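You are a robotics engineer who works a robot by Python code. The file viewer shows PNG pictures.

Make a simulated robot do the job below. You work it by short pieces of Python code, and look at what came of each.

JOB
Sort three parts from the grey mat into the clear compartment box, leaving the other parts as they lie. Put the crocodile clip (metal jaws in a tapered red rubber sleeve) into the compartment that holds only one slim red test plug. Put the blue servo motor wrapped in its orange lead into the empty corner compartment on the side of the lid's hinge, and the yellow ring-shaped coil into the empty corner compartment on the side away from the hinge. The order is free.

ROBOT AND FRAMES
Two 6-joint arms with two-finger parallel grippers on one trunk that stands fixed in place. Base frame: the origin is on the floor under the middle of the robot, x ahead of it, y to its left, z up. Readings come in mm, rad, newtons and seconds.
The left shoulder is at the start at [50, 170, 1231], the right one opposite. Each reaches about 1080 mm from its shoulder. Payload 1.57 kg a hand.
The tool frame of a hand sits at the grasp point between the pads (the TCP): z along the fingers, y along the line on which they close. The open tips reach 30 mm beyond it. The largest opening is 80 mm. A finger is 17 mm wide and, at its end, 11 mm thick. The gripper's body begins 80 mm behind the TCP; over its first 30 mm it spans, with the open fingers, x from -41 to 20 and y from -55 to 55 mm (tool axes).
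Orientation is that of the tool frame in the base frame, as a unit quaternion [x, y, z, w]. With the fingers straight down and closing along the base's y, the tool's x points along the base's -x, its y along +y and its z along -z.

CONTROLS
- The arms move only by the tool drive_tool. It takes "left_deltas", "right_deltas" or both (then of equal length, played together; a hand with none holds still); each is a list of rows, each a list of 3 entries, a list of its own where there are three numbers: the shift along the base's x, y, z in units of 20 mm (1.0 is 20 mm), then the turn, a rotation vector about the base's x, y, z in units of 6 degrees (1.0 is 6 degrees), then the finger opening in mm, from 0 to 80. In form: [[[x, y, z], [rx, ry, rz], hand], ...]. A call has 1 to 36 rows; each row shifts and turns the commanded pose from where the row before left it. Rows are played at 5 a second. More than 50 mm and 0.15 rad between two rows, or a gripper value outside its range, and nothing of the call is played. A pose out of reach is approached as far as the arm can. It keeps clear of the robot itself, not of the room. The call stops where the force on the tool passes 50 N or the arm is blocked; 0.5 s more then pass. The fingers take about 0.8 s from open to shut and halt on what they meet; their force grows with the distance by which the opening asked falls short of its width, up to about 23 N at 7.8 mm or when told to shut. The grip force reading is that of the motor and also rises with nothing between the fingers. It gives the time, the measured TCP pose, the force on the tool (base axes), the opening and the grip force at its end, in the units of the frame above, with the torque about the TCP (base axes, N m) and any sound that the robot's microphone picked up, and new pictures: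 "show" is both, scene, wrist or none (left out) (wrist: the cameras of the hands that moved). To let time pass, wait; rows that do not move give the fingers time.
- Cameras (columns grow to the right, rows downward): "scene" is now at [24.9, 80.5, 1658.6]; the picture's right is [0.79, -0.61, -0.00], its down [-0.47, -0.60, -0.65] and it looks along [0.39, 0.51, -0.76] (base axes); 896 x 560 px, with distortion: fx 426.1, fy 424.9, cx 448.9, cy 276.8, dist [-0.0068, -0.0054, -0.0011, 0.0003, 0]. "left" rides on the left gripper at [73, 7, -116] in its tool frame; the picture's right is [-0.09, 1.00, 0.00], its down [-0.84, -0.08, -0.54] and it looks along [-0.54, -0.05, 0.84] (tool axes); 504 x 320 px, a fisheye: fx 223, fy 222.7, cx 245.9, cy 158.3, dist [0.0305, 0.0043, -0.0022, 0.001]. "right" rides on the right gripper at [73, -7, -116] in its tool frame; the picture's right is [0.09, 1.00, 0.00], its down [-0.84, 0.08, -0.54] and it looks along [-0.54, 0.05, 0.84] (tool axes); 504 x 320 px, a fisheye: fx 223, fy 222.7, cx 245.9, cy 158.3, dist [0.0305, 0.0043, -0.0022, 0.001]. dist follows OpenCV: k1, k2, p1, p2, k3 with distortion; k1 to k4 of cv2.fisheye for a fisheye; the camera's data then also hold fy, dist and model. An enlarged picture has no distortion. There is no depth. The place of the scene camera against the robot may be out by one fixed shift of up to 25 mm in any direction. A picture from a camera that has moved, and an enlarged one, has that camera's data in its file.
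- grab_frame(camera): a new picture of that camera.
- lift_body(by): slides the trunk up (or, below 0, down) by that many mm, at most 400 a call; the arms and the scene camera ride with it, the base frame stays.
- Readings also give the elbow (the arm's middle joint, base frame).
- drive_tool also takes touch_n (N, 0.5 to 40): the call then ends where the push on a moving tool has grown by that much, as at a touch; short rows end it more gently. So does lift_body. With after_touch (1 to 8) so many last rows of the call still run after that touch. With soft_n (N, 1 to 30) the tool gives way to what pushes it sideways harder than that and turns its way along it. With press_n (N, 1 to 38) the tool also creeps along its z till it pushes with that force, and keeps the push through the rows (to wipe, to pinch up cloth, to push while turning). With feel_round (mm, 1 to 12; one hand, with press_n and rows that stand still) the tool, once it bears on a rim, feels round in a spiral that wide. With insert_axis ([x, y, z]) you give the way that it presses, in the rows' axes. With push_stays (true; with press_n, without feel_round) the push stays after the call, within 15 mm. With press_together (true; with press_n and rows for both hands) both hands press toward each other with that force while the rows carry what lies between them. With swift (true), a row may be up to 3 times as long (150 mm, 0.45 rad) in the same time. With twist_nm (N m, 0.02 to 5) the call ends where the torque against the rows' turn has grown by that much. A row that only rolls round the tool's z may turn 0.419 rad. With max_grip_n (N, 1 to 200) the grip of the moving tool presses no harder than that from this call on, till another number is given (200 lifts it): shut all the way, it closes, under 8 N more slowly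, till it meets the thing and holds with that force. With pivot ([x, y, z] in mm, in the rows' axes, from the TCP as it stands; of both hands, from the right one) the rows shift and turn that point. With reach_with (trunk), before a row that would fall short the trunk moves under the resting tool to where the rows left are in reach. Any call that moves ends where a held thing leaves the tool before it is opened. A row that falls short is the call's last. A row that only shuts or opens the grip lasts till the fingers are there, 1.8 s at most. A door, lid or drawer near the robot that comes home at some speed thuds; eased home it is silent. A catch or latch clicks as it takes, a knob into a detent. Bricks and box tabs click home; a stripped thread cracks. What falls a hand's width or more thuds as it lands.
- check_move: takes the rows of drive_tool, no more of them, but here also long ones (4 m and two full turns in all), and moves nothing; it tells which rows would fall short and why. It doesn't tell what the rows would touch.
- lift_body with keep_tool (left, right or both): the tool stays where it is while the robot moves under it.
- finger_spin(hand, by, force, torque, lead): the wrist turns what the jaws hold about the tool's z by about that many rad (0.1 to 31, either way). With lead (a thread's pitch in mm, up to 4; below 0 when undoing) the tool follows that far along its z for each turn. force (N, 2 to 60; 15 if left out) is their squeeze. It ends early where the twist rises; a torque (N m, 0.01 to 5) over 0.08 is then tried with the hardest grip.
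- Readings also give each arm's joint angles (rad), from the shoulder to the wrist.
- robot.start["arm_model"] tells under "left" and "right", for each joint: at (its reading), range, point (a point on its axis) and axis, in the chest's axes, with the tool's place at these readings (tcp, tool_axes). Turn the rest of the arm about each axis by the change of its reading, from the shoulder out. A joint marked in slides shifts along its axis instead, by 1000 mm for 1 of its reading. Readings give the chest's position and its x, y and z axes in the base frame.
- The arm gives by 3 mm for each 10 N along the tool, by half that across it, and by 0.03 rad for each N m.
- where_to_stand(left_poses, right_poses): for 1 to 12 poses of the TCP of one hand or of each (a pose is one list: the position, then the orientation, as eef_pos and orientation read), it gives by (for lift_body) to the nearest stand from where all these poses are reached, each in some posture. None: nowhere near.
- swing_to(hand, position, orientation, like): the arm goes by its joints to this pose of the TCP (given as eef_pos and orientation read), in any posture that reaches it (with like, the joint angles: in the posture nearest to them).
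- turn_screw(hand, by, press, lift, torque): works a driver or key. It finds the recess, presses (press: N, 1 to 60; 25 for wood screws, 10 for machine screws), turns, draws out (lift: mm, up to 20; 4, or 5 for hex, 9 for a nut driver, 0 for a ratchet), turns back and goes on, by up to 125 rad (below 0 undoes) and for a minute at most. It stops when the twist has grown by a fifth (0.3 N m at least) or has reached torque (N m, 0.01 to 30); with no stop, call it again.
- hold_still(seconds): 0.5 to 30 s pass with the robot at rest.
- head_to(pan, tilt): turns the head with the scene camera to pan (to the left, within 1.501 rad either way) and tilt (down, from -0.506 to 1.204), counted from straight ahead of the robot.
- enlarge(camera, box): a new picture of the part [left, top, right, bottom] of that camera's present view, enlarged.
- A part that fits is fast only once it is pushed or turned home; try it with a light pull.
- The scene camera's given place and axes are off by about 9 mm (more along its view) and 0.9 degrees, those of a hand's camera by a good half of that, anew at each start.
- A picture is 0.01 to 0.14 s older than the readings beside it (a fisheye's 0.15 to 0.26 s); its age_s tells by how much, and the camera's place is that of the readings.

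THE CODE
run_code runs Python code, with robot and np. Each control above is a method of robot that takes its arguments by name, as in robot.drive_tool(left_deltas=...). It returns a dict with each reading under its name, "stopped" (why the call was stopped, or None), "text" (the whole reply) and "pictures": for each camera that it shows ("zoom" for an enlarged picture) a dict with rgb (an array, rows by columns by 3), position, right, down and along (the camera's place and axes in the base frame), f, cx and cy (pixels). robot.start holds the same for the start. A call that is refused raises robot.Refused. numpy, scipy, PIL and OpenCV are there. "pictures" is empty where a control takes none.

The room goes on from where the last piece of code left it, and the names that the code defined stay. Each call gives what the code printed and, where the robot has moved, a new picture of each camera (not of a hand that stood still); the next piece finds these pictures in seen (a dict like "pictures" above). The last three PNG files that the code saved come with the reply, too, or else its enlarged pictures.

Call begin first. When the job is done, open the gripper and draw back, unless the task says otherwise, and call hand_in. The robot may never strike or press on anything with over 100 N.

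Request:
begin()

```text
The code runs in /workdir/runs/start0.
clock: 0.0
left_eef_pos: [792.8, 170.7, 1008.9]
left_orientation: [0.0, 1.0, 0.0, 0.0]
left_ft_force: [-0.3, 0.6, -0.1]
left_wrist_torque: [-0.02, 0.0, -0.02]
left_width: 80.1
left_grasp_force: 0.0
left_joint angles: [0.0, 0.0, 0.134, 0.208, 0.0, -1.571, 0.0]
left_elbow: [692.9, 170.1, 1232.7]
right_eef_pos: [792.2, -170.9, 1008.9]
right_orientation: [0.0, 1.0, 0.0, -0.001]
right_ft_force: [-0.5, 0.1, 0.8]
right_wrist_torque: [0.02, 0.02, 0.01]
right_width: 80.1
right_grasp_force: 0.1
right_joint angles: [0.0, 0.0, 0.148, 0.194, 0.0, -1.571, 0.0]
right_elbow: [693.2, -169.2, 1231.6]
trunk travel left (down, up): [-736.0, 234.0]
chest position: [1.6, -0.4, 1229.8]
chest axes: [[1.0, 0.0, -0.0018], [0.0, 1.0, 0.0], [0.0018, 0.0, 1.0]]
head pan, tilt: [0.915, 0.869]
at 0 s; pictures: scene, right, left
```

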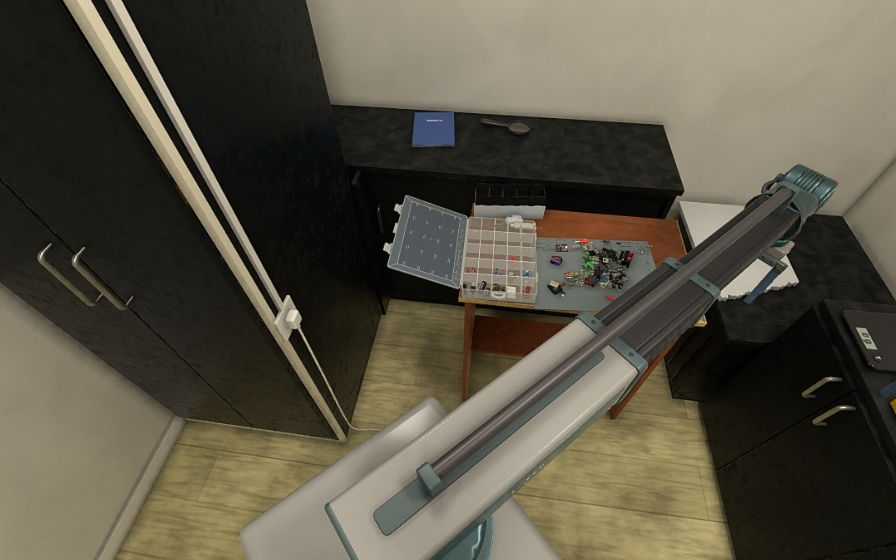

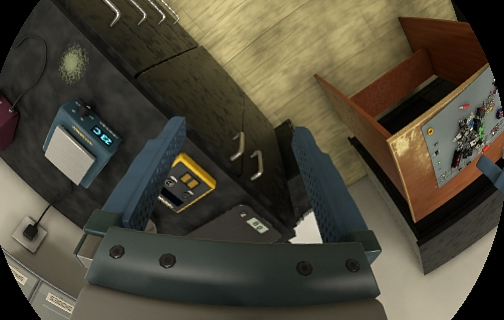

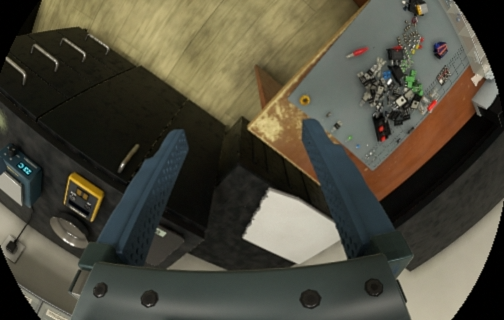

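```python
import json
print(robot.start.keys())
print(robot.start["arm_model"])
for k,p in robot.start["pictures"].items():
    print(k,{a:(b if a!='rgb' else b.shape) for a,b in p.items()})
r=robot.enlarge(camera="scene",box=[440,190,680,340])
print(r['text'])
r=robot.enlarge(camera="scene",box=[450,205,560,315])
r=robot.enlarge(camera="left",box=[280,0,480,180])
```

```text
dict_keys(['stopped', 'text', 'clock', 'left_eef_pos', 'left_orientation', 'left_ft_force', 'left_wrist_torque', 'left_width', 'left_grasp_force', 'left_joint angles', 'left_elbow', 'right_eef_pos', 'right_orientation', 'right_ft_force', 'right_wrist_torque', 'right_width', 'right_grasp_force', 'right_joint angles', 'right_elbow', 'trunk travel left (down, up)', 'chest position', 'chest axes', 'head pan, tilt', 'pictures', 'arm_model'])
{'left': {'at': [0.0, 0.0, 0.13439, 0.20735, 0.0, -1.5701, 0.0], 'range': [[-1.8675, 1.8675], [0.0, 0.0], [0.0, 0.24435], [0.0, 0.24435], [-2.86234, 2.86234], [-2.00713, 2.00713], [-3.00197, 3.00197]], 'point': [[48.0, 170.0, -109.2], [47.8, 170.0, 0.8], [462.2, 170.0, 1.5], [689.5, 170.0, 1.9], [689.5, 170.0, 1.9], [789.5, 170.0, 2.1], [789.6, 170.0, -62.9]], 'axis': [[-0.0018, 0.0, 1.0], [0.0, 0.0, 0.0], [1.0, 0.0, 0.0018], [1.0, 0.0, 0.0018], [-1.0, 0.0, -0.0018], [0.0, -1.0, -0.0001], [-0.0025, -0.0001, 1.0]], 'slides': [False, False, True, True, False, False, False], 'tcp': [790.0, 170.0, -217.9], 'tool_axes': [[-1.0, 0.0, -0.0025], [0.0, 1.0, 0.0001], [0.0025, 0.0001, -1.0]]}, 'right': {'at': [0.0, 0.00017, 0.14783, 0.19391, -0.00017, -1.5701, 0.0], 'range': [[-1.8675, 1.8675], [0.0, 0.0], [0.0, 0.24435], [0.0, 0.24435], [-2.86234, 2.86234], [-2.00713, 2.00713], [-3.00197, 3.00197]], 'point': [[48.0, -170.0, -109.2], [47.8, -170.0, 0.8], [475.6, -170.0, 1.6],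 [689.5, -170.0, 1.9], [689.5, -170.0, 1.9], [789.5, -170.0, 2.1], [789.7, -170.0, -62.9]], 'axis': [[0.0018, 0.0, -1.0], [0.0, 0.0, 0.0], [1.0, 0.0, 0.0018], [1.0, 0.0, 0.0018], [1.0, 0.0, 0.0018], [0.0, -1.0, 0.0001], [0.0025, -0.0001, -1.0]], 'slides': [False, False, True, True, False, False, False], 'tcp': [790.0, -170.0, -217.9], 'tool_axes': [[-1.0, 0.0001, -0.0025], [0.0001, 1.0, -0.0001], [0.0025, -0.0001, -1.0]]}}
scene {'position': array([  24.9,   80.5, 1658.6]), 'right': array([ 0.7926, -0.6098, -0.0014]), 'down': array([-0.4665, -0.6049, -0.6453]), 'along': array([ 0.3927,  0.5121, -0.7639]), 'f': 426.1, 'cx': 448.9, 'cy': 276.8, 'fy': 424.9, 'dist': array([-0.0068, -0.0054, -0.0011,  0.0003,  0.    ]), 'model': 'radial', 'age_s': 0.049, 'rgb': (560, 896, 3)}
right {'position': array([ 719.2, -177. , 1123.6]), 'right': array([-9.080e-02,  9.959e-01,  5.000e-04]), 'down': array([0.8365, 0.076 , 0.5427]), 'along': array([ 0.5404,  0.0497, -0.8399]), 'f': 223.0, 'cx': 245.9, 'cy': 158.3, 'fy': 222.7, 'dist': array([ 0.0305,  0.0043, -0.0022,  0.001 ]), 'model': 'fisheye', 'age_s': 0.23, 'rgb': (320, 504, 3)}
left {'position': array([ 721.3,  175. , 1127.1]), 'right': array([ 9.170e-02,  9.957e-01, -4.000e-04]), 'down': array([ 0.8375, -0.077 ,  0.541 ]), 'along': array([ 0.5387, -0.0499, -0.841 ]), 'f': 223.0, 'cx': 245.9, 'cy': 158.3, 'fy': 222.7, 'dist': array([ 0.0305,  0.0043, -0.0022,  0.001 ]), 'model': 'fisheye', 'age_s': 0.183, 'rgb': (320, 504, 3)}
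3.72 times; it has an f, cx and cy of its own
at 0 s; pictures: 002_zoom.png, 003_zoom.png, 004_zoom.png
```

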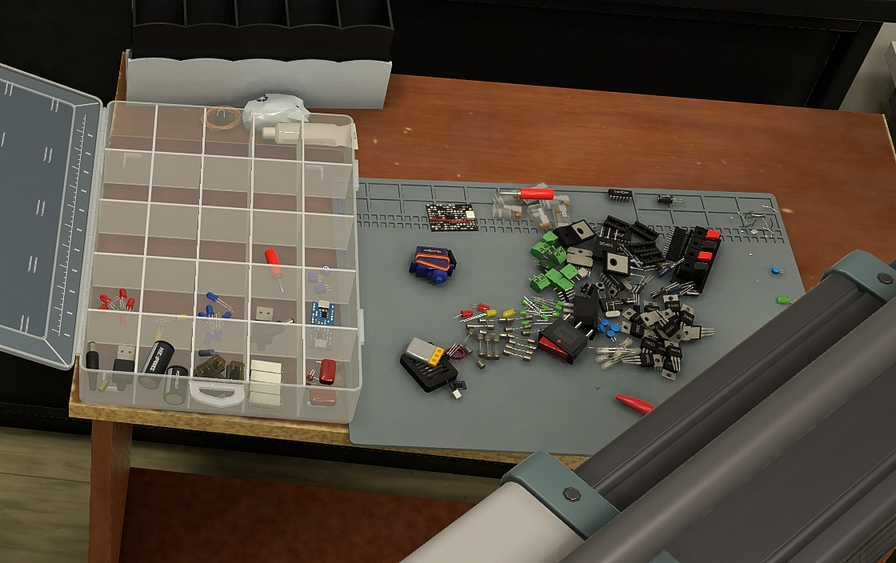

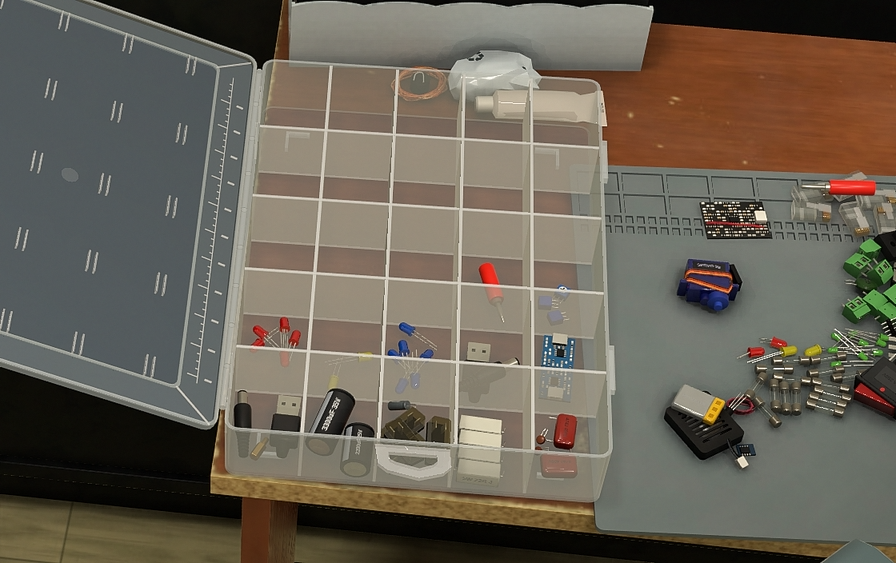

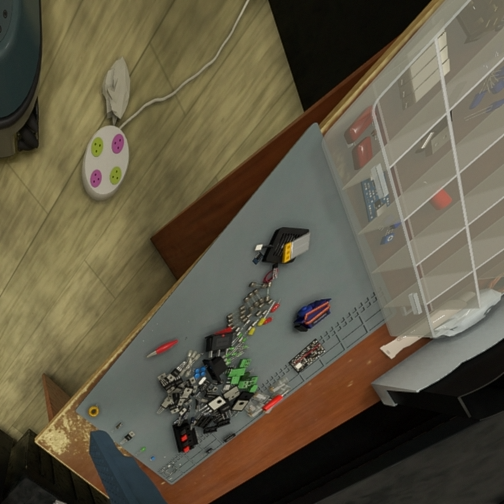

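```python
import cv2
from PIL import Image
from scipy.spatial.transform import Rotation as Rot
np.set_printoptions(precision=1,suppress=True,linewidth=150)
def Kmat(p):
    return np.array([[p['f'],0,p['cx']],[0,p.get('fy',p['f']),p['cy']],[0,0,1.]])
def Rc(p): return np.array([p['right'],p['down'],p['along']]).T
def ray(p,u,v):
    m=p.get('model')
    pt=np.array([[[u,v]]],float)
    if m=='fisheye':
        x,y=cv2.fisheye.undistortPoints(pt,Kmat(p),np.array(p['dist'],float))[0,0]
    elif m=='radial':
        x,y=cv2.undistortPoints(pt,Kmat(p),np.array(p['dist'],float))[0,0]
    else:
        x=(u-p['cx'])/p['f']; y=(v-p['cy'])/p.get('fy',p['f'])
    d=Rc(p)@np.array([x,y,1.]); return np.array(p['position'],float),d/np.linalg.norm(d)
def proj(p,P):
    q=Rc(p).T@(np.array(P,float)-p['position'])
    m=p.get('model')
    if m=='fisheye':
        return cv2.fisheye.distortPoints(np.array([[q[:2]/q[2]]]),Kmat(p),np.array(p['dist'],float))[0,0]
    if m=='radial':
        return cv2.projectPoints(q[None],np.zeros(3),np.zeros(3),Kmat(p),np.array(p['dist'],float))[0][0,0]
    return np.array([p['cx']+p['f']*q[0]/q[2],p['cy']+p.get('fy',p['f'])*q[1]/q[2]])
def onz(p,u,v,z):
    o,d=ray(p,u,v); return o+d*(z-o[2])/d[2]
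def tri(*obs):
    A=np.zeros((3,3));b=np.zeros(3);L=[]
    for p,u,v in obs:
        o,d=ray(p,u,v);M=np.eye(3)-np.outer(d,d);A+=M;b+=M@o;L.append((o,M))
    X=np.linalg.solve(A,b)
    return X,[round(float(np.linalg.norm(M@(X-o))),1) for o,M in L]
S0=robot.start['pictures']
zs=robot.enlarge(camera="scene",box=[440,190,680,340])['pictures']['zoom']
zl=robot.enlarge(camera="left",box=[280,0,480,180])['pictures']['zoom']
print({a:(b if a!='rgb' else b.shape) for a,b in zl.items()})
print('servo',tri((zs,432,263),(zl,312,314)))
print('red plug on mat',tri((zs,537,194),(zl,273,402)))
print('mat corner',tri((zs,350,443),(zl,317,124)))
print('plug in box',tri((zs,272,262),(zl,442,199)))
print('scale',tri((S0['scene'],867,338),(S0['right'],257,226)))
print('handle',tri((S0['scene'],830,412),(S0['right'],238,146)))
print('paper',tri((S0['scene'],798,283),(S0['left'],270,189)))
print('coil',tri((S0['right'],430,131),(S0['left'],305,100)))
print('meter',tri((S0['right'],190,180),(S0['left'],84,196)))
print(robot.check_move(left_deltas=[[[0,0,-5],[0,0,0],80]])['text'])
print(robot.check_move(left_deltas=[[[-10,10,0],[0,0,0],80]])['text'])
print(robot.check_move(right_deltas=[[[-15,0,0],[0,0,0],80]])['text'])
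```

```text
{'position': array([ 721.3,  175. , 1127.1]), 'right': array([ 0.1,  1. , -0. ]), 'down': array([ 0.8, -0.1,  0.5]), 'along': array([ 0.5, -0. , -0.8]), 'f': 219.6, 'cx': 32.8, 'cy': 470.8, 'age_s': 0.183, 'rgb': (504, 504, 3)}
servo (array([738.3, 526.5, 791.2]), [2.9, 2.9])
red plug on mat (array([845.1, 522.1, 800.8]), [3.1, 3.1])
mat corner (array([584.5, 454.7, 778.3]), [0.0, 0.0])
plug in box (array([648.5, 602.3, 788.9]), [1.3, 1.3])
scale (array([1157.4, -107.9,  769. ]), [10.4, 10.4])
handle (array([ 979.6, -163. ,  680.6]), [10.7, 10.7])
paper (array([ 625.4,  124.5, 1222.9]), [45.1, 45.1])
coil (array([849.8, 270.6, 743.4]), [1.4, 1.4])
meter (array([1010.3, -264.2,  781. ]), [7.1, 7.1])
left hand would fall short: row 1 (row 1: the arm can't take that pose from this posture; short by 99.0 mm and 0.0 rad; the last pose is in reach with the trunk moved by -100.0 mm; with reach_with the robot looks for a place from which the rows are in reach)
every row is in reach
every row is in reach
at 0 s; pictures: scene, 005_zoom.png, 006_zoom.png
```

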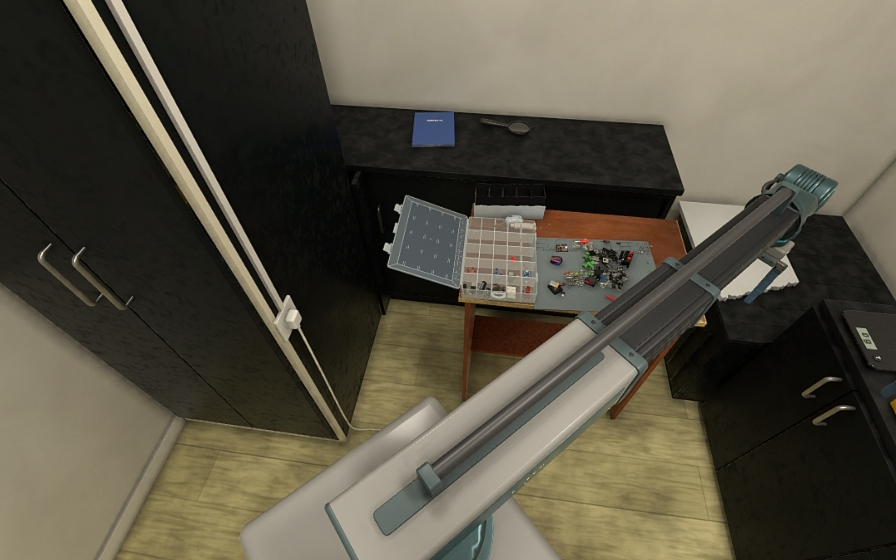

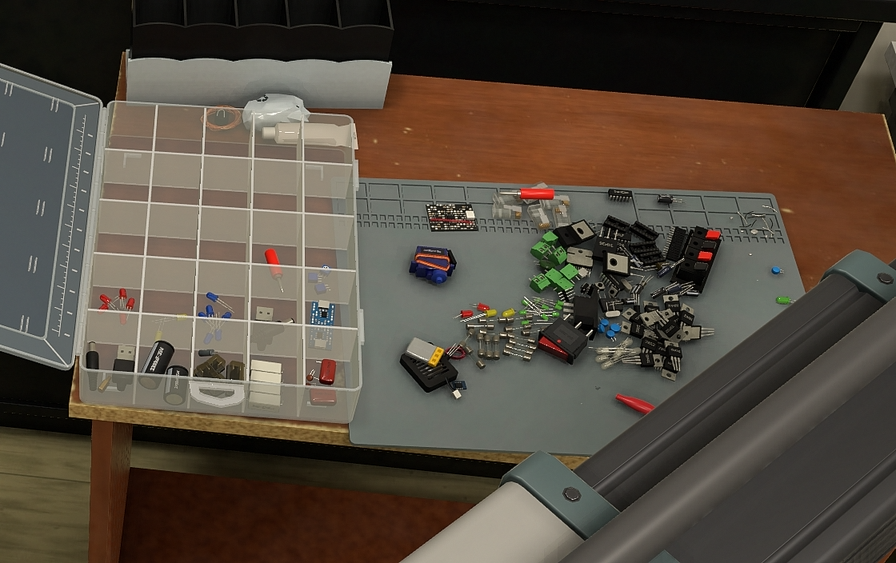

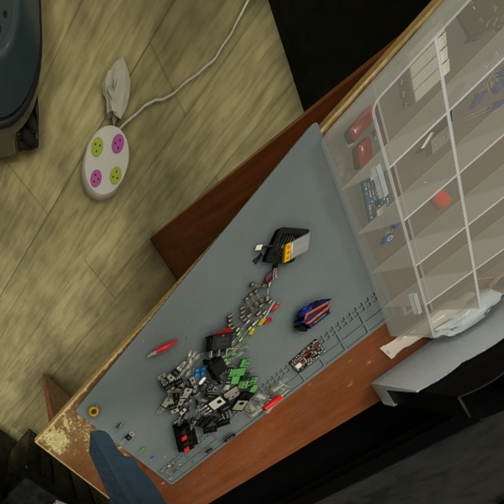

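```python
state=dict(robot.start)
def upd(r):
    for k,v in r.items():
        if k not in('pictures','text'): state[k]=v
    return r
def pose(h='left'):
    return np.array(state[h+'_eef_pos'],float),Rot.from_quat(state[h+'_orientation'])
R0=Rot.from_quat([0,1,0,0])
def Ryaw(deg,tilt=0,roll=0):
    # yaw about base z; tilt about tool y; roll about tool x
    return Rot.from_euler('z',deg,degrees=True)*R0*Rot.from_euler('y',tilt,degrees=True)*Rot.from_euler('x',roll,degrees=True)
grip={'left':80,'right':80}
def rows_to(h,P=None,R=None,g=None,step=30,astep=6):
    p,r=pose(h)
    dp=np.zeros(3) if P is None else np.array([ (P[i]-p[i]) if i<len(P) else 0 for i in range(3)])
    dr=np.zeros(3) if R is None else np.degrees((R*r.inv()).as_rotvec())
    n=int(max(1,np.ceil(np.linalg.norm(dp)/step),np.ceil(np.linalg.norm(dr)/astep)))
    if g is None: g=grip[h]
    return [[list(dp/n/20),list(dr/n/6),g] for _ in range(n)]
def rep(h='left'):
    p,r=pose(h)
    M=r.as_matrix()
    print(h,'pos',p,'yaw %.1f'%np.degrees(np.arctan2(-M[0,1],M[1,1])),'z',np.round(M[:,2],3).tolist(),'F',state[h+'_ft_force'],'w',state[h+'_width'],'gf',state[h+'_grasp_force'],'stop',state.get('stopped'),'j',state[h+'_joint angles'])
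def go(h,P=None,R=None,g=None,step=30,astep=6,**kw):
    rows=rows_to(h,P,R,g,step,astep)
    if g is not None: grip[h]=g
    c=robot.check_move(**{h+'_deltas':rows})['text']
    if 'every row' not in c:
        print('CHECK',c)
        if not kw.pop('force',False): return None
    kw.pop('force',None)
    r=upd(robot.drive_tool(**{h+'_deltas':rows},**kw)); rep(h); return r
def lift(by,**kw):
    r=upd(robot.lift_body(by=by,**kw)); rep('left'); return r
r=go('right',[520,-190])
print(r['text'])
r=go('left',[680,400],Ryaw(35))
print(r['text'])
```

```text
right pos [ 521.4 -186.4 1009.1] yaw -0.0 z [0.0, 0.0, -1.0] F [-0.4, 0.1, 0.7] w 80.1 gf 0.1 stop None j [0.037, 0.0, 0.014, 0.056, 0.0, -1.569, -0.037]
clock: 2.5
left_eef_pos: [793.2, 170.5, 1009.2]
left_orientation: [0.0, 1.0, 0.0, 0.0]
left_ft_force: [-0.2, 0.0, 0.9]
left_wrist_torque: [-0.01, -0.01, 0.0]
left_width: 80.1
left_grasp_force: 0.0
left_joint angles: [0.0, 0.0, 0.134, 0.208, 0.0, -1.571, 0.0]
left_elbow: [691.4, 171.0, 1230.9]
right_eef_pos: [521.4, -186.4, 1009.1]
right_orientation: [0.0, 1.0, 0.0, 0.0]
right_ft_force: [-0.4, 0.1, 0.7]
right_wrist_torque: [0.0, -0.02, -0.02]
right_width: 80.1
right_grasp_force: 0.1
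right_joint angles: [0.037, 0.0, 0.014, 0.056, 0.0, -1.569, -0.037]
right_elbow: [420.1, -183.9, 1230.6]
right joints allow a turn about the tool's z of: [2.967, -2.967]
trunk travel left (down, up): [-736.0, 234.0]
chest position: [1.2, -0.4, 1229.8]
chest axes: [[1.0, 0.0, -0.0014], [0.0, 1.0, 0.0], [0.0014, 0.0, 1.0]]
head pan, tilt: [0.915, 0.869]
left pos [ 680.4  399.7 1008.1] yaw 34.9 z [0.001, -0.002, -1.0] F [0.7, 0.3, -0.2] w 80.1 gf 0.1 stop None j [0.351, 0.0, 0.101, 0.169, 0.003, -1.571, 0.258]
clock: 4.8
left_eef_pos: [680.4, 399.7, 1008.1]
left_orientation: [-0.3, 0.954, -0.001, 0.0]
left_ft_force: [0.7, 0.3, -0.2]
left_wrist_torque: [0.02, 0.03, 0.0]
left_width: 80.1
left_grasp_force: 0.1
left_joint angles: [0.351, 0.0, 0.101, 0.169, 0.003, -1.571, 0.258]
left_elbow: [585.6, 364.6, 1230.0]
right_eef_pos: [523.4, -185.9, 1009.6]
right_orientation: [0.0, 1.0, 0.0, -0.001]
right_ft_force: [-0.3, 0.3, -0.4]
right_wrist_torque: [0.01, 0.01, 0.01]
right_width: 80.1
right_grasp_force: 0.0
right_joint angles: [0.037, 0.0, 0.014, 0.058, 0.0, -1.573, -0.037]
right_elbow: [422.1, -183.2, 1230.2]
left joints allow a turn about the tool's z of: [3.142, -2.618]
trunk travel left (down, up): [-736.0, 234.0]
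chest position: [1.1, 0.2, 1229.9]
chest axes: [[1.0, -0.0001, -0.0012], [0.0001, 1.0, -0.0003], [0.0012, 0.0003, 1.0]]
head pan, tilt: [0.915, 0.867]
at 5 s; pictures: scene, right, left
```

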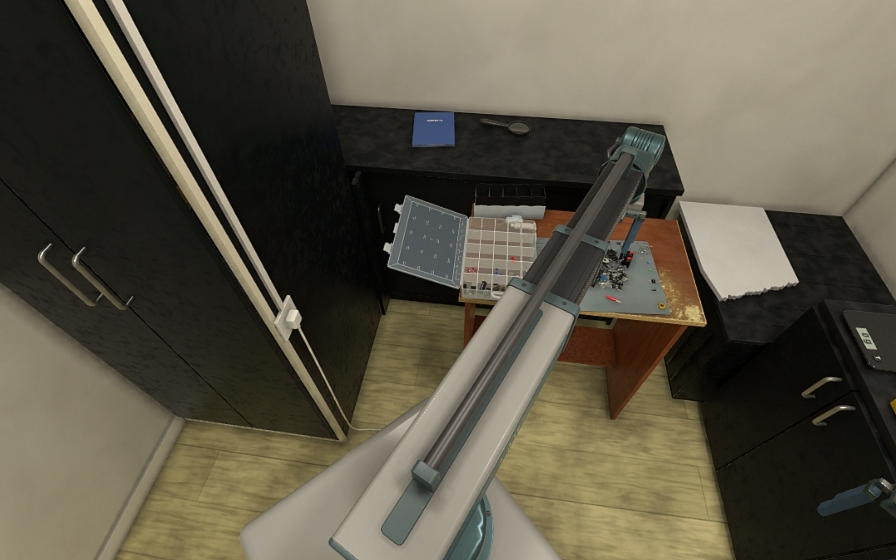

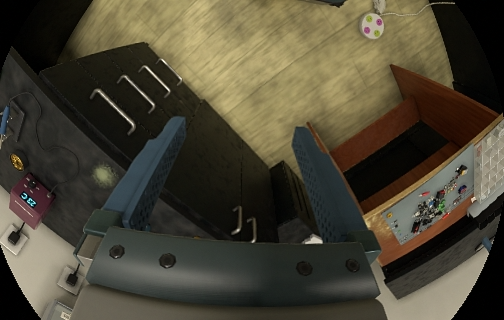

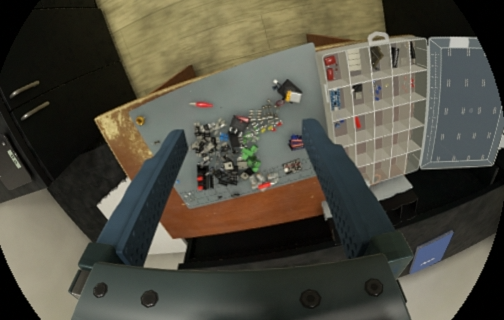

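```python
A=dict(seen)
for uv in [(40,75),(80,128),(150,200),(215,238)]:
    print('counter edge',onz(A['right'],*uv,780))
zA=robot.enlarge(camera="left",box=[310,20,450,200])['pictures']['zoom']
zB=robot.enlarge(camera="left",box=[120,40,330,220])['pictures']['zoom']
zS=robot.enlarge(camera="scene",box=[570,230,720,335])['pictures']['zoom']
print('book',tri((A['scene'],433,129),(A['left'],431,253)))
print('lid',tri((A['scene'],389,266),(A['left'],490,39)))
print('coil',tri((A['scene'],662,305),(A['left'],140,120),(S0['left'],305,100)))
print('clip',tri((A['scene'],613,299),(A['left'],202,104),(S0['left'],358,52)))
```

```text
counter edge [ 509.6 -597.7  780. ]
counter edge [ 625.9 -513.9  780. ]
counter edge [ 799.2 -379.4  780. ]
counter edge [ 913.9 -229.7  780. ]
book (array([ 808.8, 1199.6,  841. ]), [8.8, 8.8])
lid (array([338.9, 733.4, 836.7]), [17.2, 17.2])
coil (array([840.6, 263.2, 780.3]), [7.1, 6.4, 2.3])
clip (array([759.5, 353.2, 780.6]), [5.8, 6.4, 2.2])
at 5 s; pictures: 016_zoom.png, 017_zoom.png, 018_zoom.png
```

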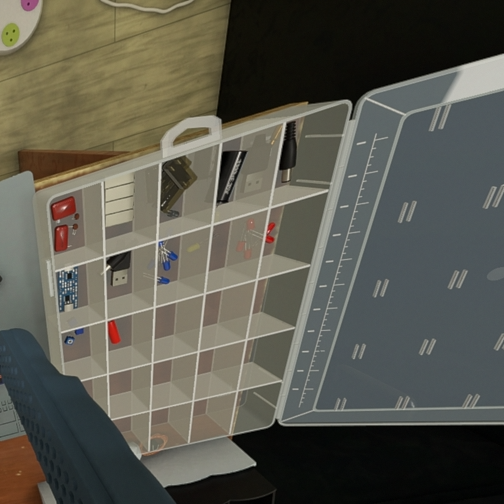

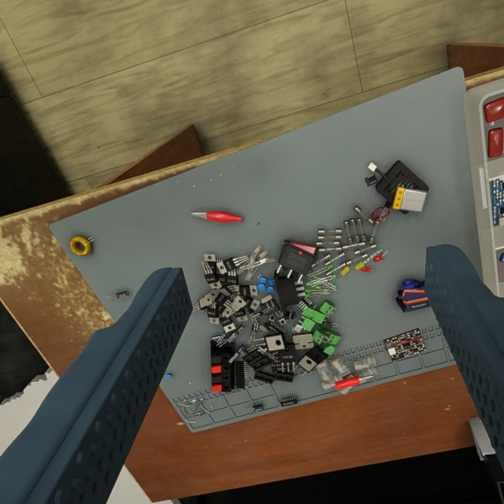

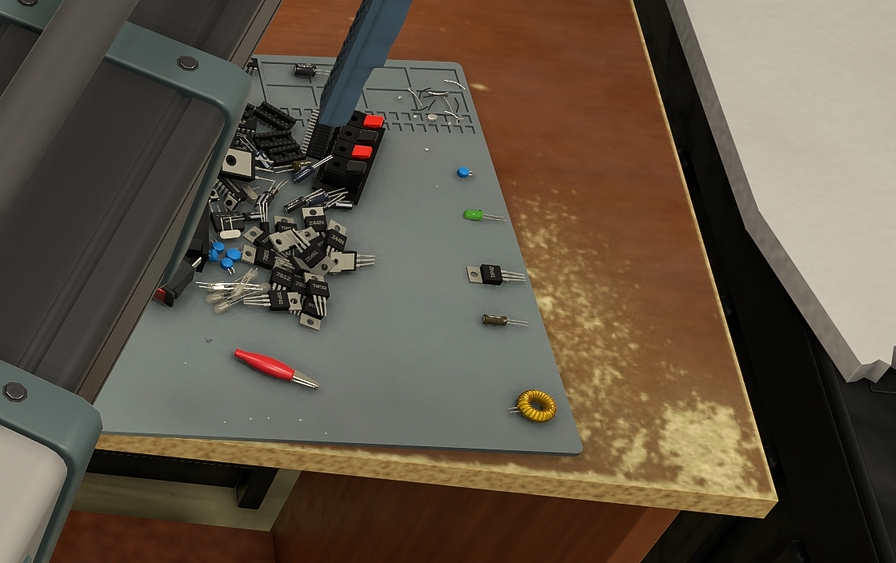

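```python
r=go('left',[690,690],Ryaw(50))
B=dict(r['pictures'])
B['left']=robot.grab_frame(camera='left')['pictures']['left']
zC=robot.enlarge(camera="left",box=[130,0,370,200])['pictures']['zoom']
```

```text
left pos [ 689.7  690.6 1008.9] yaw 50.2 z [0.001, -0.002, -1.0] F [-0.3, 0.2, 0.0] w 80.1 gf 0.0 stop None j [0.682, 0.0, 0.185, 0.237, 0.002, -1.571, 0.194]
at 7 s; pictures: scene, left, 022_zoom.png
```

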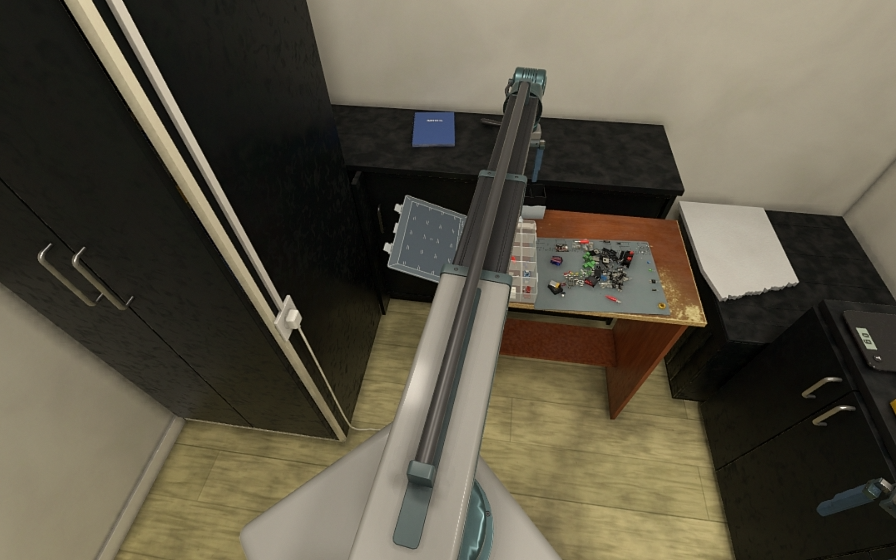

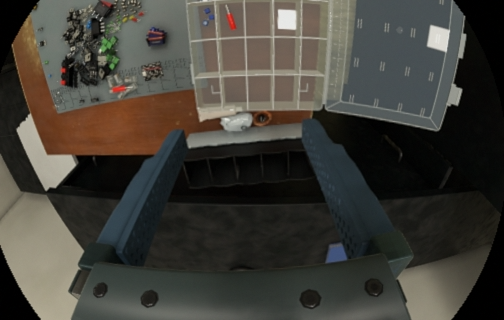

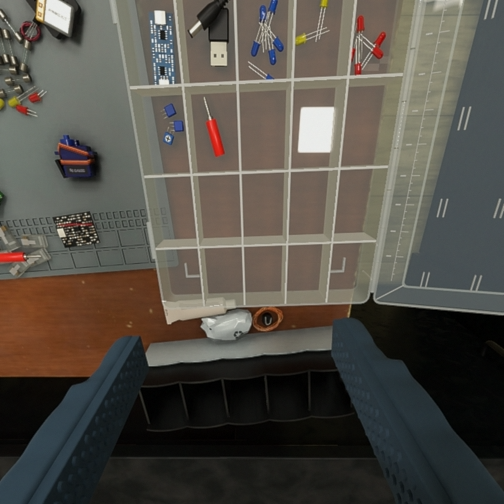

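```python
views=[]
def snap(box,cam='left'):
    z=robot.enlarge(camera=cam,box=box)['pictures']['zoom']
    z=dict(z); p,r=pose('left'); z['tcp']=p; z['q']=r.as_quat()
    views.append(z); return z
zC=snap([130,0,370,200])
r=go('left',[600,600],Ryaw(50))
zD=snap([130,0,370,200])
zD2=snap([170,60,330,180])
```

```text
left pos [ 600.7  598.7 1009.5] yaw 50.2 z [0.0, 0.0, -1.0] F [-0.5, 0.2, 0.5] w 80.1 gf 0.0 stop None j [0.663, 0.0, 0.122, 0.175, 0.0, -1.571, 0.213]
at 10 s; pictures: scene, left, 024_zoom.png, 027_zoom.png, 028_zoom.png
```

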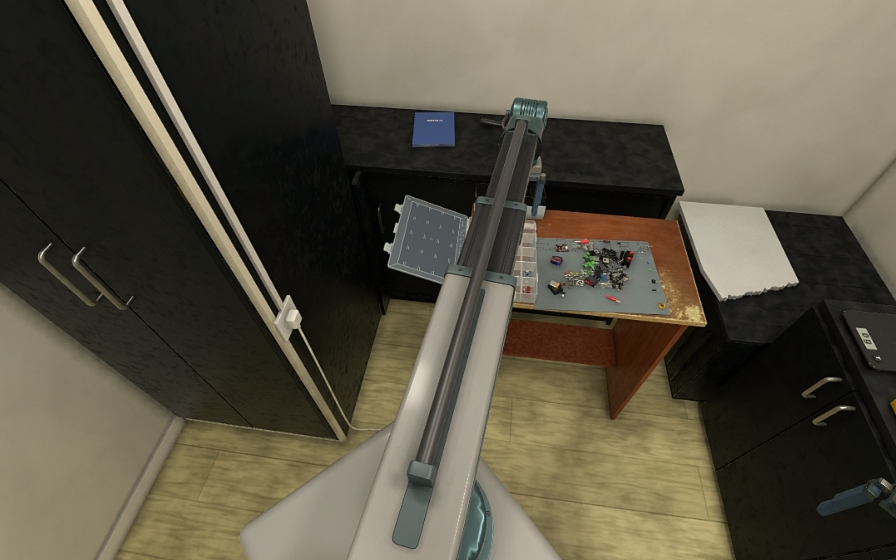

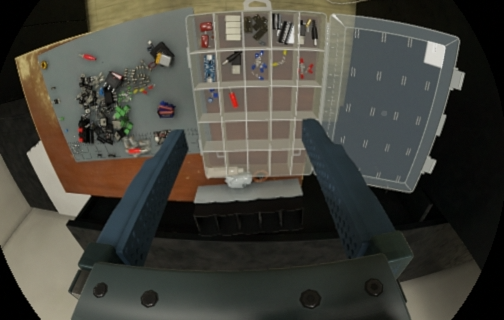

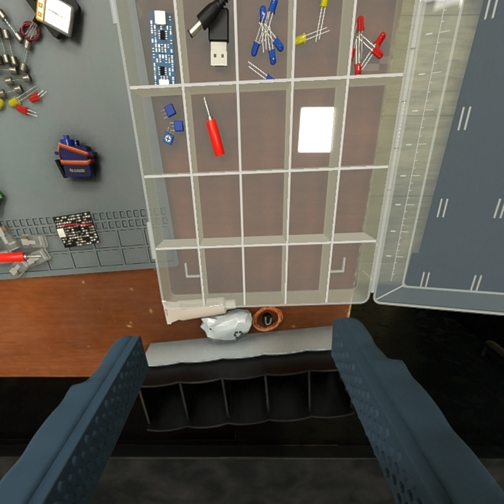

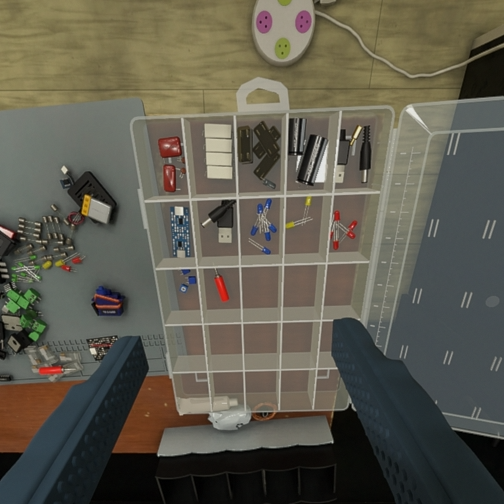

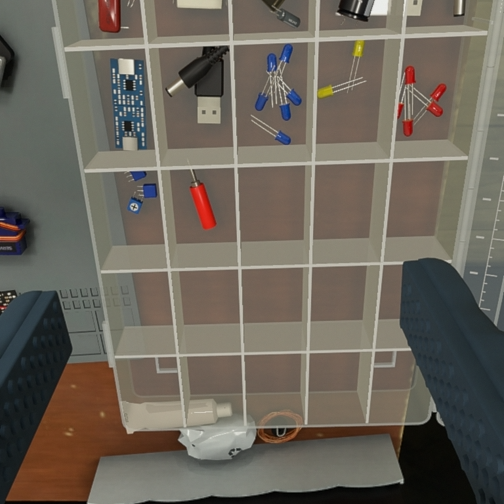

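```python
for n,a,b in [('x r3c1',(190,88),(166,170)),('x r3c2',(239,86),(236,168)),('r4c1',(196,175),(174,269)),('r4c2',(241,174),(240,266)),('r5c1',(199,246),(179,356)),('r5c4',(330,241),(372,349)),('plug end',(219,155),(210,227)),('blue pot',(168,139),(134,206))]:
    print(n,tri((zC,*a),(zD2,*b)))
for n,a,b in [('org front L',(147,366),(157,456)),('org front R',(332,351),(333,442)),('org back',(268,423),(266,500)),('servo',(75,171),(109,310))]:
    print(n,tri((zC,*a),(zD,*b)))
print(tri((zs,128,58),(zD,333,442)),tri((zs,391,62),(zD,157,456)))
```

```text
x r3c1 (array([634.8, 582.1, 797.7]), [0.8, 0.8])
x r3c2 (array([608.9, 606.5, 798. ]), [0.7, 0.7])
r4c1 (array([672.5, 620.9, 797.9]), [0.6, 0.6])
r4c2 (array([646.3, 646.3, 795.3]), [0.3, 0.3])
r5c1 (array([710.1, 658.5, 803.5]), [0.1, 0.1])
r5c4 (array([626.6, 736.7, 801.9]), [0.2, 0.2])
plug end (array([649.9, 624.3, 768.6]), [0.4, 0.4])
blue pot (array([672.5, 585.6, 765.1]), [0.1, 0.1])
org front L (array([841.3, 696.3, 806.2]), [3.9, 3.9])
org front R (array([685.5, 833.1, 796.3]), [8.3, 8.3])
org back (array([790.5, 832.9, 825. ]), [0.3, 0.3])
servo (array([747.2, 543.3, 766.4]), [1.1, 1.1])
(array([652.2, 778.5, 865.5]), [0.5, 0.5]) (array([859.2, 696.8, 802.2]), [8.0, 8.0])
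at 10 s; pictures: none, as the robot has not moved
```

```python
cal=[]
def calsnap():
    for box in ([150,0,340,130],):
        cal.append(snap(box))
r=go('left',[780,470],Ryaw(50)); calsnap()
r=go('left',[780,440],Ryaw(-40)); calsnap()
r=go('left',[780,440],Ryaw(130)); calsnap()
lift(-90); calsnap()
r=go('left',[780,450],Ryaw(50)); calsnap()
r=go('left',[780,440],Ryaw(-30)); calsnap()
print(state['right_eef_pos'])
```

```text
left pos [ 743.2  498.3 1010. ] yaw 49.7 z [-0.005, 0.002, -1.0] F [0.8, -0.3, -0.6] w 80.1 gf 0.1 stop None j [0.442, 0.0, 0.159, 0.208, -0.002, -1.574, 0.426]
left pos [ 775.1  441.7 1007.9] yaw -31.0 z [0.0, -0.006, -1.0] F [-0.2, -0.4, -0.1] w 80.1 gf 0.0 stop None j [0.363, 0.0, 0.164, 0.209, 0.007, -1.573, -0.904]
left pos [ 780.1  442.  1009.1] yaw 130.0 z [-0.004, -0.003, -1.0] F [-0.1, 0.0, 0.8] w 80.1 gf 0.1 stop None j [0.358, 0.0, 0.169, 0.209, 0.002, -1.573, 1.911]
left pos [781.2 443.  919. ] yaw 129.9 z [-0.004, -0.003, -1.0] F [0.2, 0.2, -1.5] w 80.1 gf 0.1 stop None j [0.358, 0.0, 0.169, 0.209, 0.002, -1.573, 1.911]
left pos [780.3 449.4 920.1] yaw 50.1 z [-0.005, -0.003, -1.0] F [-0.1, -0.4, -0.4] w 80.1 gf 0.0 stop None j [0.365, 0.0, 0.171, 0.209, 0.0, -1.576, 0.506]
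left pos [780.1 440.5 918.2] yaw -30.1 z [-0.003, -0.01, -1.0] F [-0.4, 0.0, -0.7] w 80.1 gf 0.0 stop None j [0.356, 0.0, 0.171, 0.206, 0.007, -1.576, -0.881]
[521.6, -187.4, 920.6]
at 29 s; pictures: scene, right, left, 040_zoom.png, 043_zoom.png, 046_zoom.png
```

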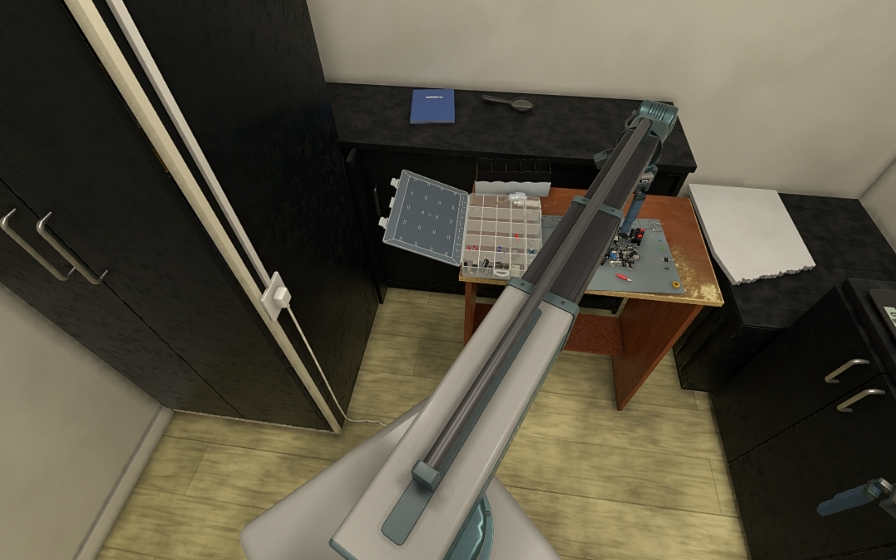

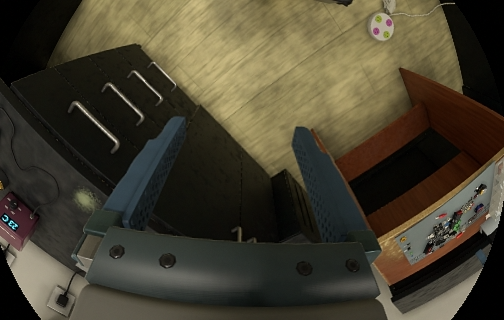

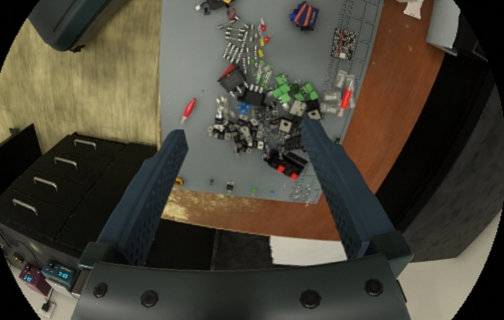

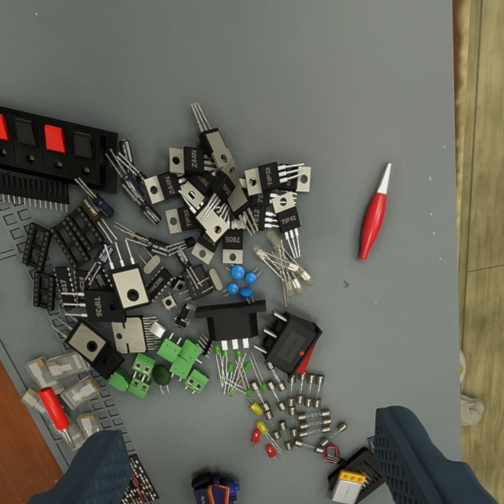

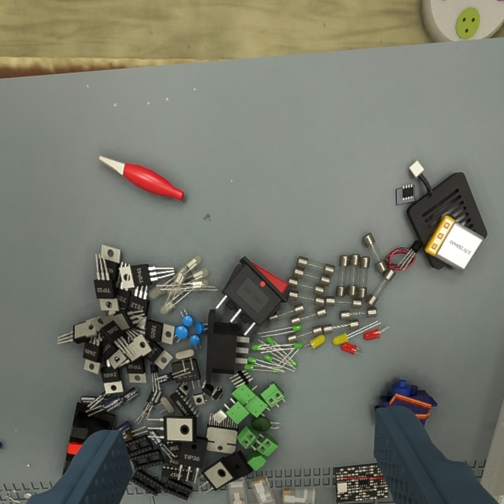

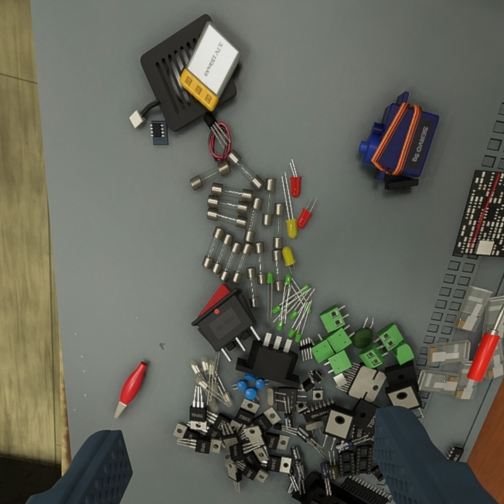

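```python
from scipy.optimize import least_squares
def ortho(p,cx,cy,z,size=300,res=0.4,yaw=0):
    n=int(size/res); a=(np.arange(n)-n/2+0.5)*res
    U,V=np.meshgrid(a,a)
    c,s=np.cos(np.radians(yaw)),np.sin(np.radians(yaw))
    # up in picture = heading yaw ; right = heading yaw-90
    X=cx+(-V)*c+U*s; Y=cy+(-V)*s-U*c
    P=np.stack([X,Y,np.full_like(X,z)],-1)
    q=(P-p['position'])@Rc(p)
    u=p['cx']+p['f']*q[...,0]/q[...,2]; v=p['cy']+p.get('fy',p['f'])*q[...,1]/q[...,2]
    im=cv2.remap(np.ascontiguousarray(p['rgb']),u.astype(np.float32),v.astype(np.float32),cv2.INTER_CUBIC)
    return im,u,v,P
sift=cv2.SIFT_create(4000,contrastThreshold=0.02)
F=[]
for p in cal:
    im,u,v,P=ortho(p,780,450,765)
    kp,de=sift.detectAndCompute(cv2.cvtColor(im,cv2.COLOR_RGB2GRAY),None)
    pts=np.array([k.pt for k in kp],np.float32)
    uu=cv2.remap(u.astype(np.float32),pts[None,:,0],pts[None,:,1],cv2.INTER_LINEAR)[0]
    vv=cv2.remap(v.astype(np.float32),pts[None,:,0],pts[None,:,1],cv2.INTER_LINEAR)[0]
    F.append((pts,de,np.c_[uu,vv]))
bf=cv2.BFMatcher()
M=[]
for i in range(6):
    for j in range(i+1,6):
        ms=[a for a,b in bf.knnMatch(F[i][1],F[j][1],k=2) if a.distance<0.7*b.distance and np.linalg.norm(F[i][0][a.queryIdx]-F[j][0][a.trainIdx])<60]
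        d=np.array([F[i][0][a.queryIdx]-F[j][0][a.trainIdx] for a in ms])*0.4
        print(i,j,len(ms),np.median(d,0))
        M.append((i,j,np.array([F[i][2][a.queryIdx] for a in ms]),np.array([F[j][2][a.trainIdx] for a in ms])))
for p in cal:
    Rt=Rot.from_quat(p['q']).as_matrix()
    print(Rt.T@(p['position']-p['tcp']),np.round(Rt.T@p['along'],4).tolist(),p['f'],p['cx'],p['cy'])
```

```text
0 1 756 [ 5.3 -1.4]
0 2 272 [-1.4  6.4]
0 3 157 [0.5 6. ]
0 4 551 [-1.5  0.4]
0 5 698 [ 1.7 -0.8]
1 2 269 [-6.8  7.6]
1 3 171 [-5.   7.3]
1 4 318 [-6.8  2.2]
1 5 860 [-3.1  0.9]
2 3 972 [1.7 0. ]
2 4 307 [-0.2 -4.9]
2 5 141 [ 3.7 -6. ]
3 4 280 [-2.1 -5.1]
3 5 150 [ 2.2 -5.1]
4 5 312 [ 3.4 -1.7]
[  73.1    6.6 -114.9] [-0.5376, -0.0498, 0.8417] 465.4 254.6 492.1
[  73.1    8.4 -117.9] [-0.5389, -0.0513, 0.8408] 465.4 254.6 492.1
[  74.4    6.4 -115.9] [-0.5385, -0.0499, 0.8411] 465.4 254.6 492.1
[  74.4    7.4 -116.5] [-0.5399, -0.0515, 0.8402] 465.4 254.6 492.1
[  73.4    6.  -116. ] [-0.5379, -0.05, 0.8416] 465.4 254.6 492.1
[  72.1    4.8 -117.3] [-0.5374, -0.0509, 0.8418] 465.4 254.6 492.1
at 29 s; pictures: none, as the robot has not moved
```

```python
def dirs(p,uv):
    d=np.c_[(uv[:,0]-p['cx'])/p['f'],(uv[:,1]-p['cy'])/p.get('fy',p['f']),np.ones(len(uv))]
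    return d/np.linalg.norm(d,axis=1)[:,None]
def orthon(R):
    u,s,vt=np.linalg.svd(R);return u@vt
def campose(p,x,e=np.zeros(6)):
    R=orthon(Rc(p))
    return p['position']+R@x[:3]+e[:3], Rot.from_rotvec(e[3:]/1000).as_matrix()@R@Rot.from_rotvec(x[3:6]/1000).as_matrix()
rng=np.random.default_rng(0)
Ms=[]
for i,j,a,b in M:
    k=rng.permutation(len(a))[:150]; Ms.append((i,j,dirs(cal[i],a[k]),dirs(cal[j],b[k])))
def pts2(o1,d1,o2,d2):
    w=o1-o2;b=(d1*d2).sum(1);d=d1@w;e=d2@w;den=1-b*b
    s=(b*e-d)/den;t=(e-b*d)/den
    return o1+s[:,None]*d1,o2+t[:,None]*d2
def res(x):
    C=[campose(p,x,x[6+6*i:12+6*i]) for i,p in enumerate(cal)]
    out=[]
    for i,j,a,b in Ms:
        d1=a@C[i][1].T;d2=b@C[j][1].T
        n=np.cross(d1,d2);n/=np.linalg.norm(n,axis=1)[:,None]
        out.append(n@(C[i][0]-C[j][0])/0.3)
    out=np.concatenate(out); out=np.sign(out)*np.sqrt(np.log1p(out**2))
    pri=np.r_[x[:3]/4,x[3:6]/8,(x[6:].reshape(-1,6)/[.7,.7,.7,1.5,1.5,1.5]).ravel()]
    return np.r_[out,pri]
sol=least_squares(res,np.zeros(42))
x=sol.x;print(x[:6]);print(x[6:].reshape(-1,6));print(np.median(np.abs(sol.fun)))
print('sd',np.sqrt(np.diag(np.linalg.inv(sol.jac.T@sol.jac)))[:6])
C=[campose(p,x,x[6+6*i:12+6*i]) for i,p in enumerate(cal)]
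for i,j,a,b in Ms:
    p1,p2=pts2(C[i][0],a@C[i][1].T,C[j][0],b@C[j][1].T)
    print(i,j,np.percentile(p1[:,2],[10,25,50,75]),np.round(np.median(np.linalg.norm(p1-p2,axis=1)),2))
```

```text
[ 2.1  5.3  3.1 -1.3 -3.2 -4.5]
[[  0.8  -1.   -0.4  -0.1   0.1  -9.8]
 [  1.    0.3  -1.3   1.8  -0.  -11.8]
 [ -0.4   0.3  -0.6   0.6   0.9  -8.9]
 [ -0.4  -0.3   0.3  -0.6  -0.5  -7.3]
 [  0.    0.3   0.7  -1.   -1.1   7.4]
 [ -1.    0.3   1.3  -0.8  -0.1  30.5]]
0.36996362976816066
sd [0.6 2.2 3.4 0.9 3.8 5.7]
0 1 [771.4 772.9 775.6 778.7] 0.1
0 2 [771.4 771.8 773.9 777.8] 0.11
0 3 [771.7 772.3 775.  778.2] 0.13
0 4 [771.5 772.8 775.4 777.8] 0.11
0 5 [771.5 773.3 775.7 778.7] 0.11
1 2 [770.4 771.9 773.6 776.8] 0.11
1 3 [771.7 772.1 774.2 778.3] 0.13
1 4 [771.9 773.1 774.9 778.2] 0.12
1 5 [770.8 772.9 776.2 779.7] 0.14
2 3 [769.5 772.6 776.1 778.7] 0.08
2 4 [771.8 772.3 774.3 777.2] 0.11
2 5 [771.9 772.5 774.6 778. ] 0.14
3 4 [771.7 772.5 774.4 777.8] 0.11
3 5 [771.9 772.2 774.6 778. ] 0.12
4 5 [772.3 773.6 775.  777.8] 0.13
at 29 s; pictures: none, as the robot has not moved
```

```python
def hold(s=0.6):
    return upd(robot.hold_still(seconds=s))
def mv(P=None,yaw=None,R=None,g=None,step=20,astep=5,tol=1.5,**kw):
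    if yaw is not None: R=Ryaw(yaw)
    for it in range(3):
        rows=rows_to('left',P,R,g,step,astep)
        if len(rows)>34: rows=rows[:34]
        if g is not None: grip['left']=g
        rows=rows+[[[0,0,0],[0,0,0],grip['left']]]
        c=robot.check_move(left_deltas=rows)['text']
        if 'every row' not in c:
            print('CHECK',c); return None
        r=upd(robot.drive_tool(left_deltas=rows,**kw))
        st=r['stopped']
        hold(0.6)
        p,rr=pose()
        e=0 if P is None else np.linalg.norm(p[:2]-np.array(P[:2]))
        ea=0 if R is None else np.degrees((R*rr.inv()).magnitude())
        if st: print('STOPPED',st); break
        if e<tol and ea<1.0: break
    rep(); return r
cal=[]
hold(); calsnap()
mv([780,450],50); calsnap()
mv([780,440],135); calsnap()
lift(70);hold(); calsnap()
mv([750,470],50); calsnap()
mv([790,410],-40); calsnap()
lift(-100);hold();calsnap()
mv([790,460],50); calsnap()
```

```text
left pos [779.6 450.7 918.2] yaw 50.1 z [-0.006, 0.004, -1.0] F [0.1, -0.5, -0.2] w 80.1 gf 0.0 stop None j [0.365, 0.0, 0.173, 0.208, -0.005, -1.574, 0.508]
left pos [780.1 440.2 918.1] yaw 134.8 z [-0.005, 0.004, -1.0] F [-0.2, 0.3, -0.2] w 80.1 gf 0.1 stop None j [0.353, 0.0, 0.173, 0.204, -0.003, -1.573, 2.0]
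left pos [779.2 440.2 989. ] yaw 134.8 z [-0.005, 0.004, -1.0] F [-0.7, 0.2, 0.2] w 80.1 gf 0.1 stop None j [0.353, 0.0, 0.173, 0.204, -0.003, -1.573, 2.0]
left pos [749.3 471.8 988.9] yaw 50.4 z [0.004, -0.005, -1.0] F [-0.5, 0.3, -0.1] w 80.1 gf 0.0 stop None j [0.407, 0.0, 0.164, 0.194, 0.003, -1.567, 0.469]
left pos [789.9 410.8 989.1] yaw -40.2 z [0.009, 0.001, -1.0] F [0.0, -0.3, -0.7] w 80.1 gf 0.2 stop None j [0.316, 0.0, 0.175, 0.201, 0.002, -1.562, -1.019]
left pos [788.9 410.8 888. ] yaw -40.2 z [0.007, 0.002, -1.0] F [-0.3, -0.1, -0.1] w 80.1 gf 0.0 stop None j [0.316, 0.0, 0.173, 0.201, 0.002, -1.562, -1.019]
left pos [788.8 460.7 888. ] yaw 50.4 z [-0.004, -0.002, -1.0] F [-0.9, 0.8, -0.8] w 80.1 gf 0.1 stop None j [0.375, 0.0, 0.185, 0.209, 0.002, -1.574, 0.504]
at 60 s; pictures: scene, right, left, 077_zoom.png, 080_zoom.png, 084_zoom.png
```

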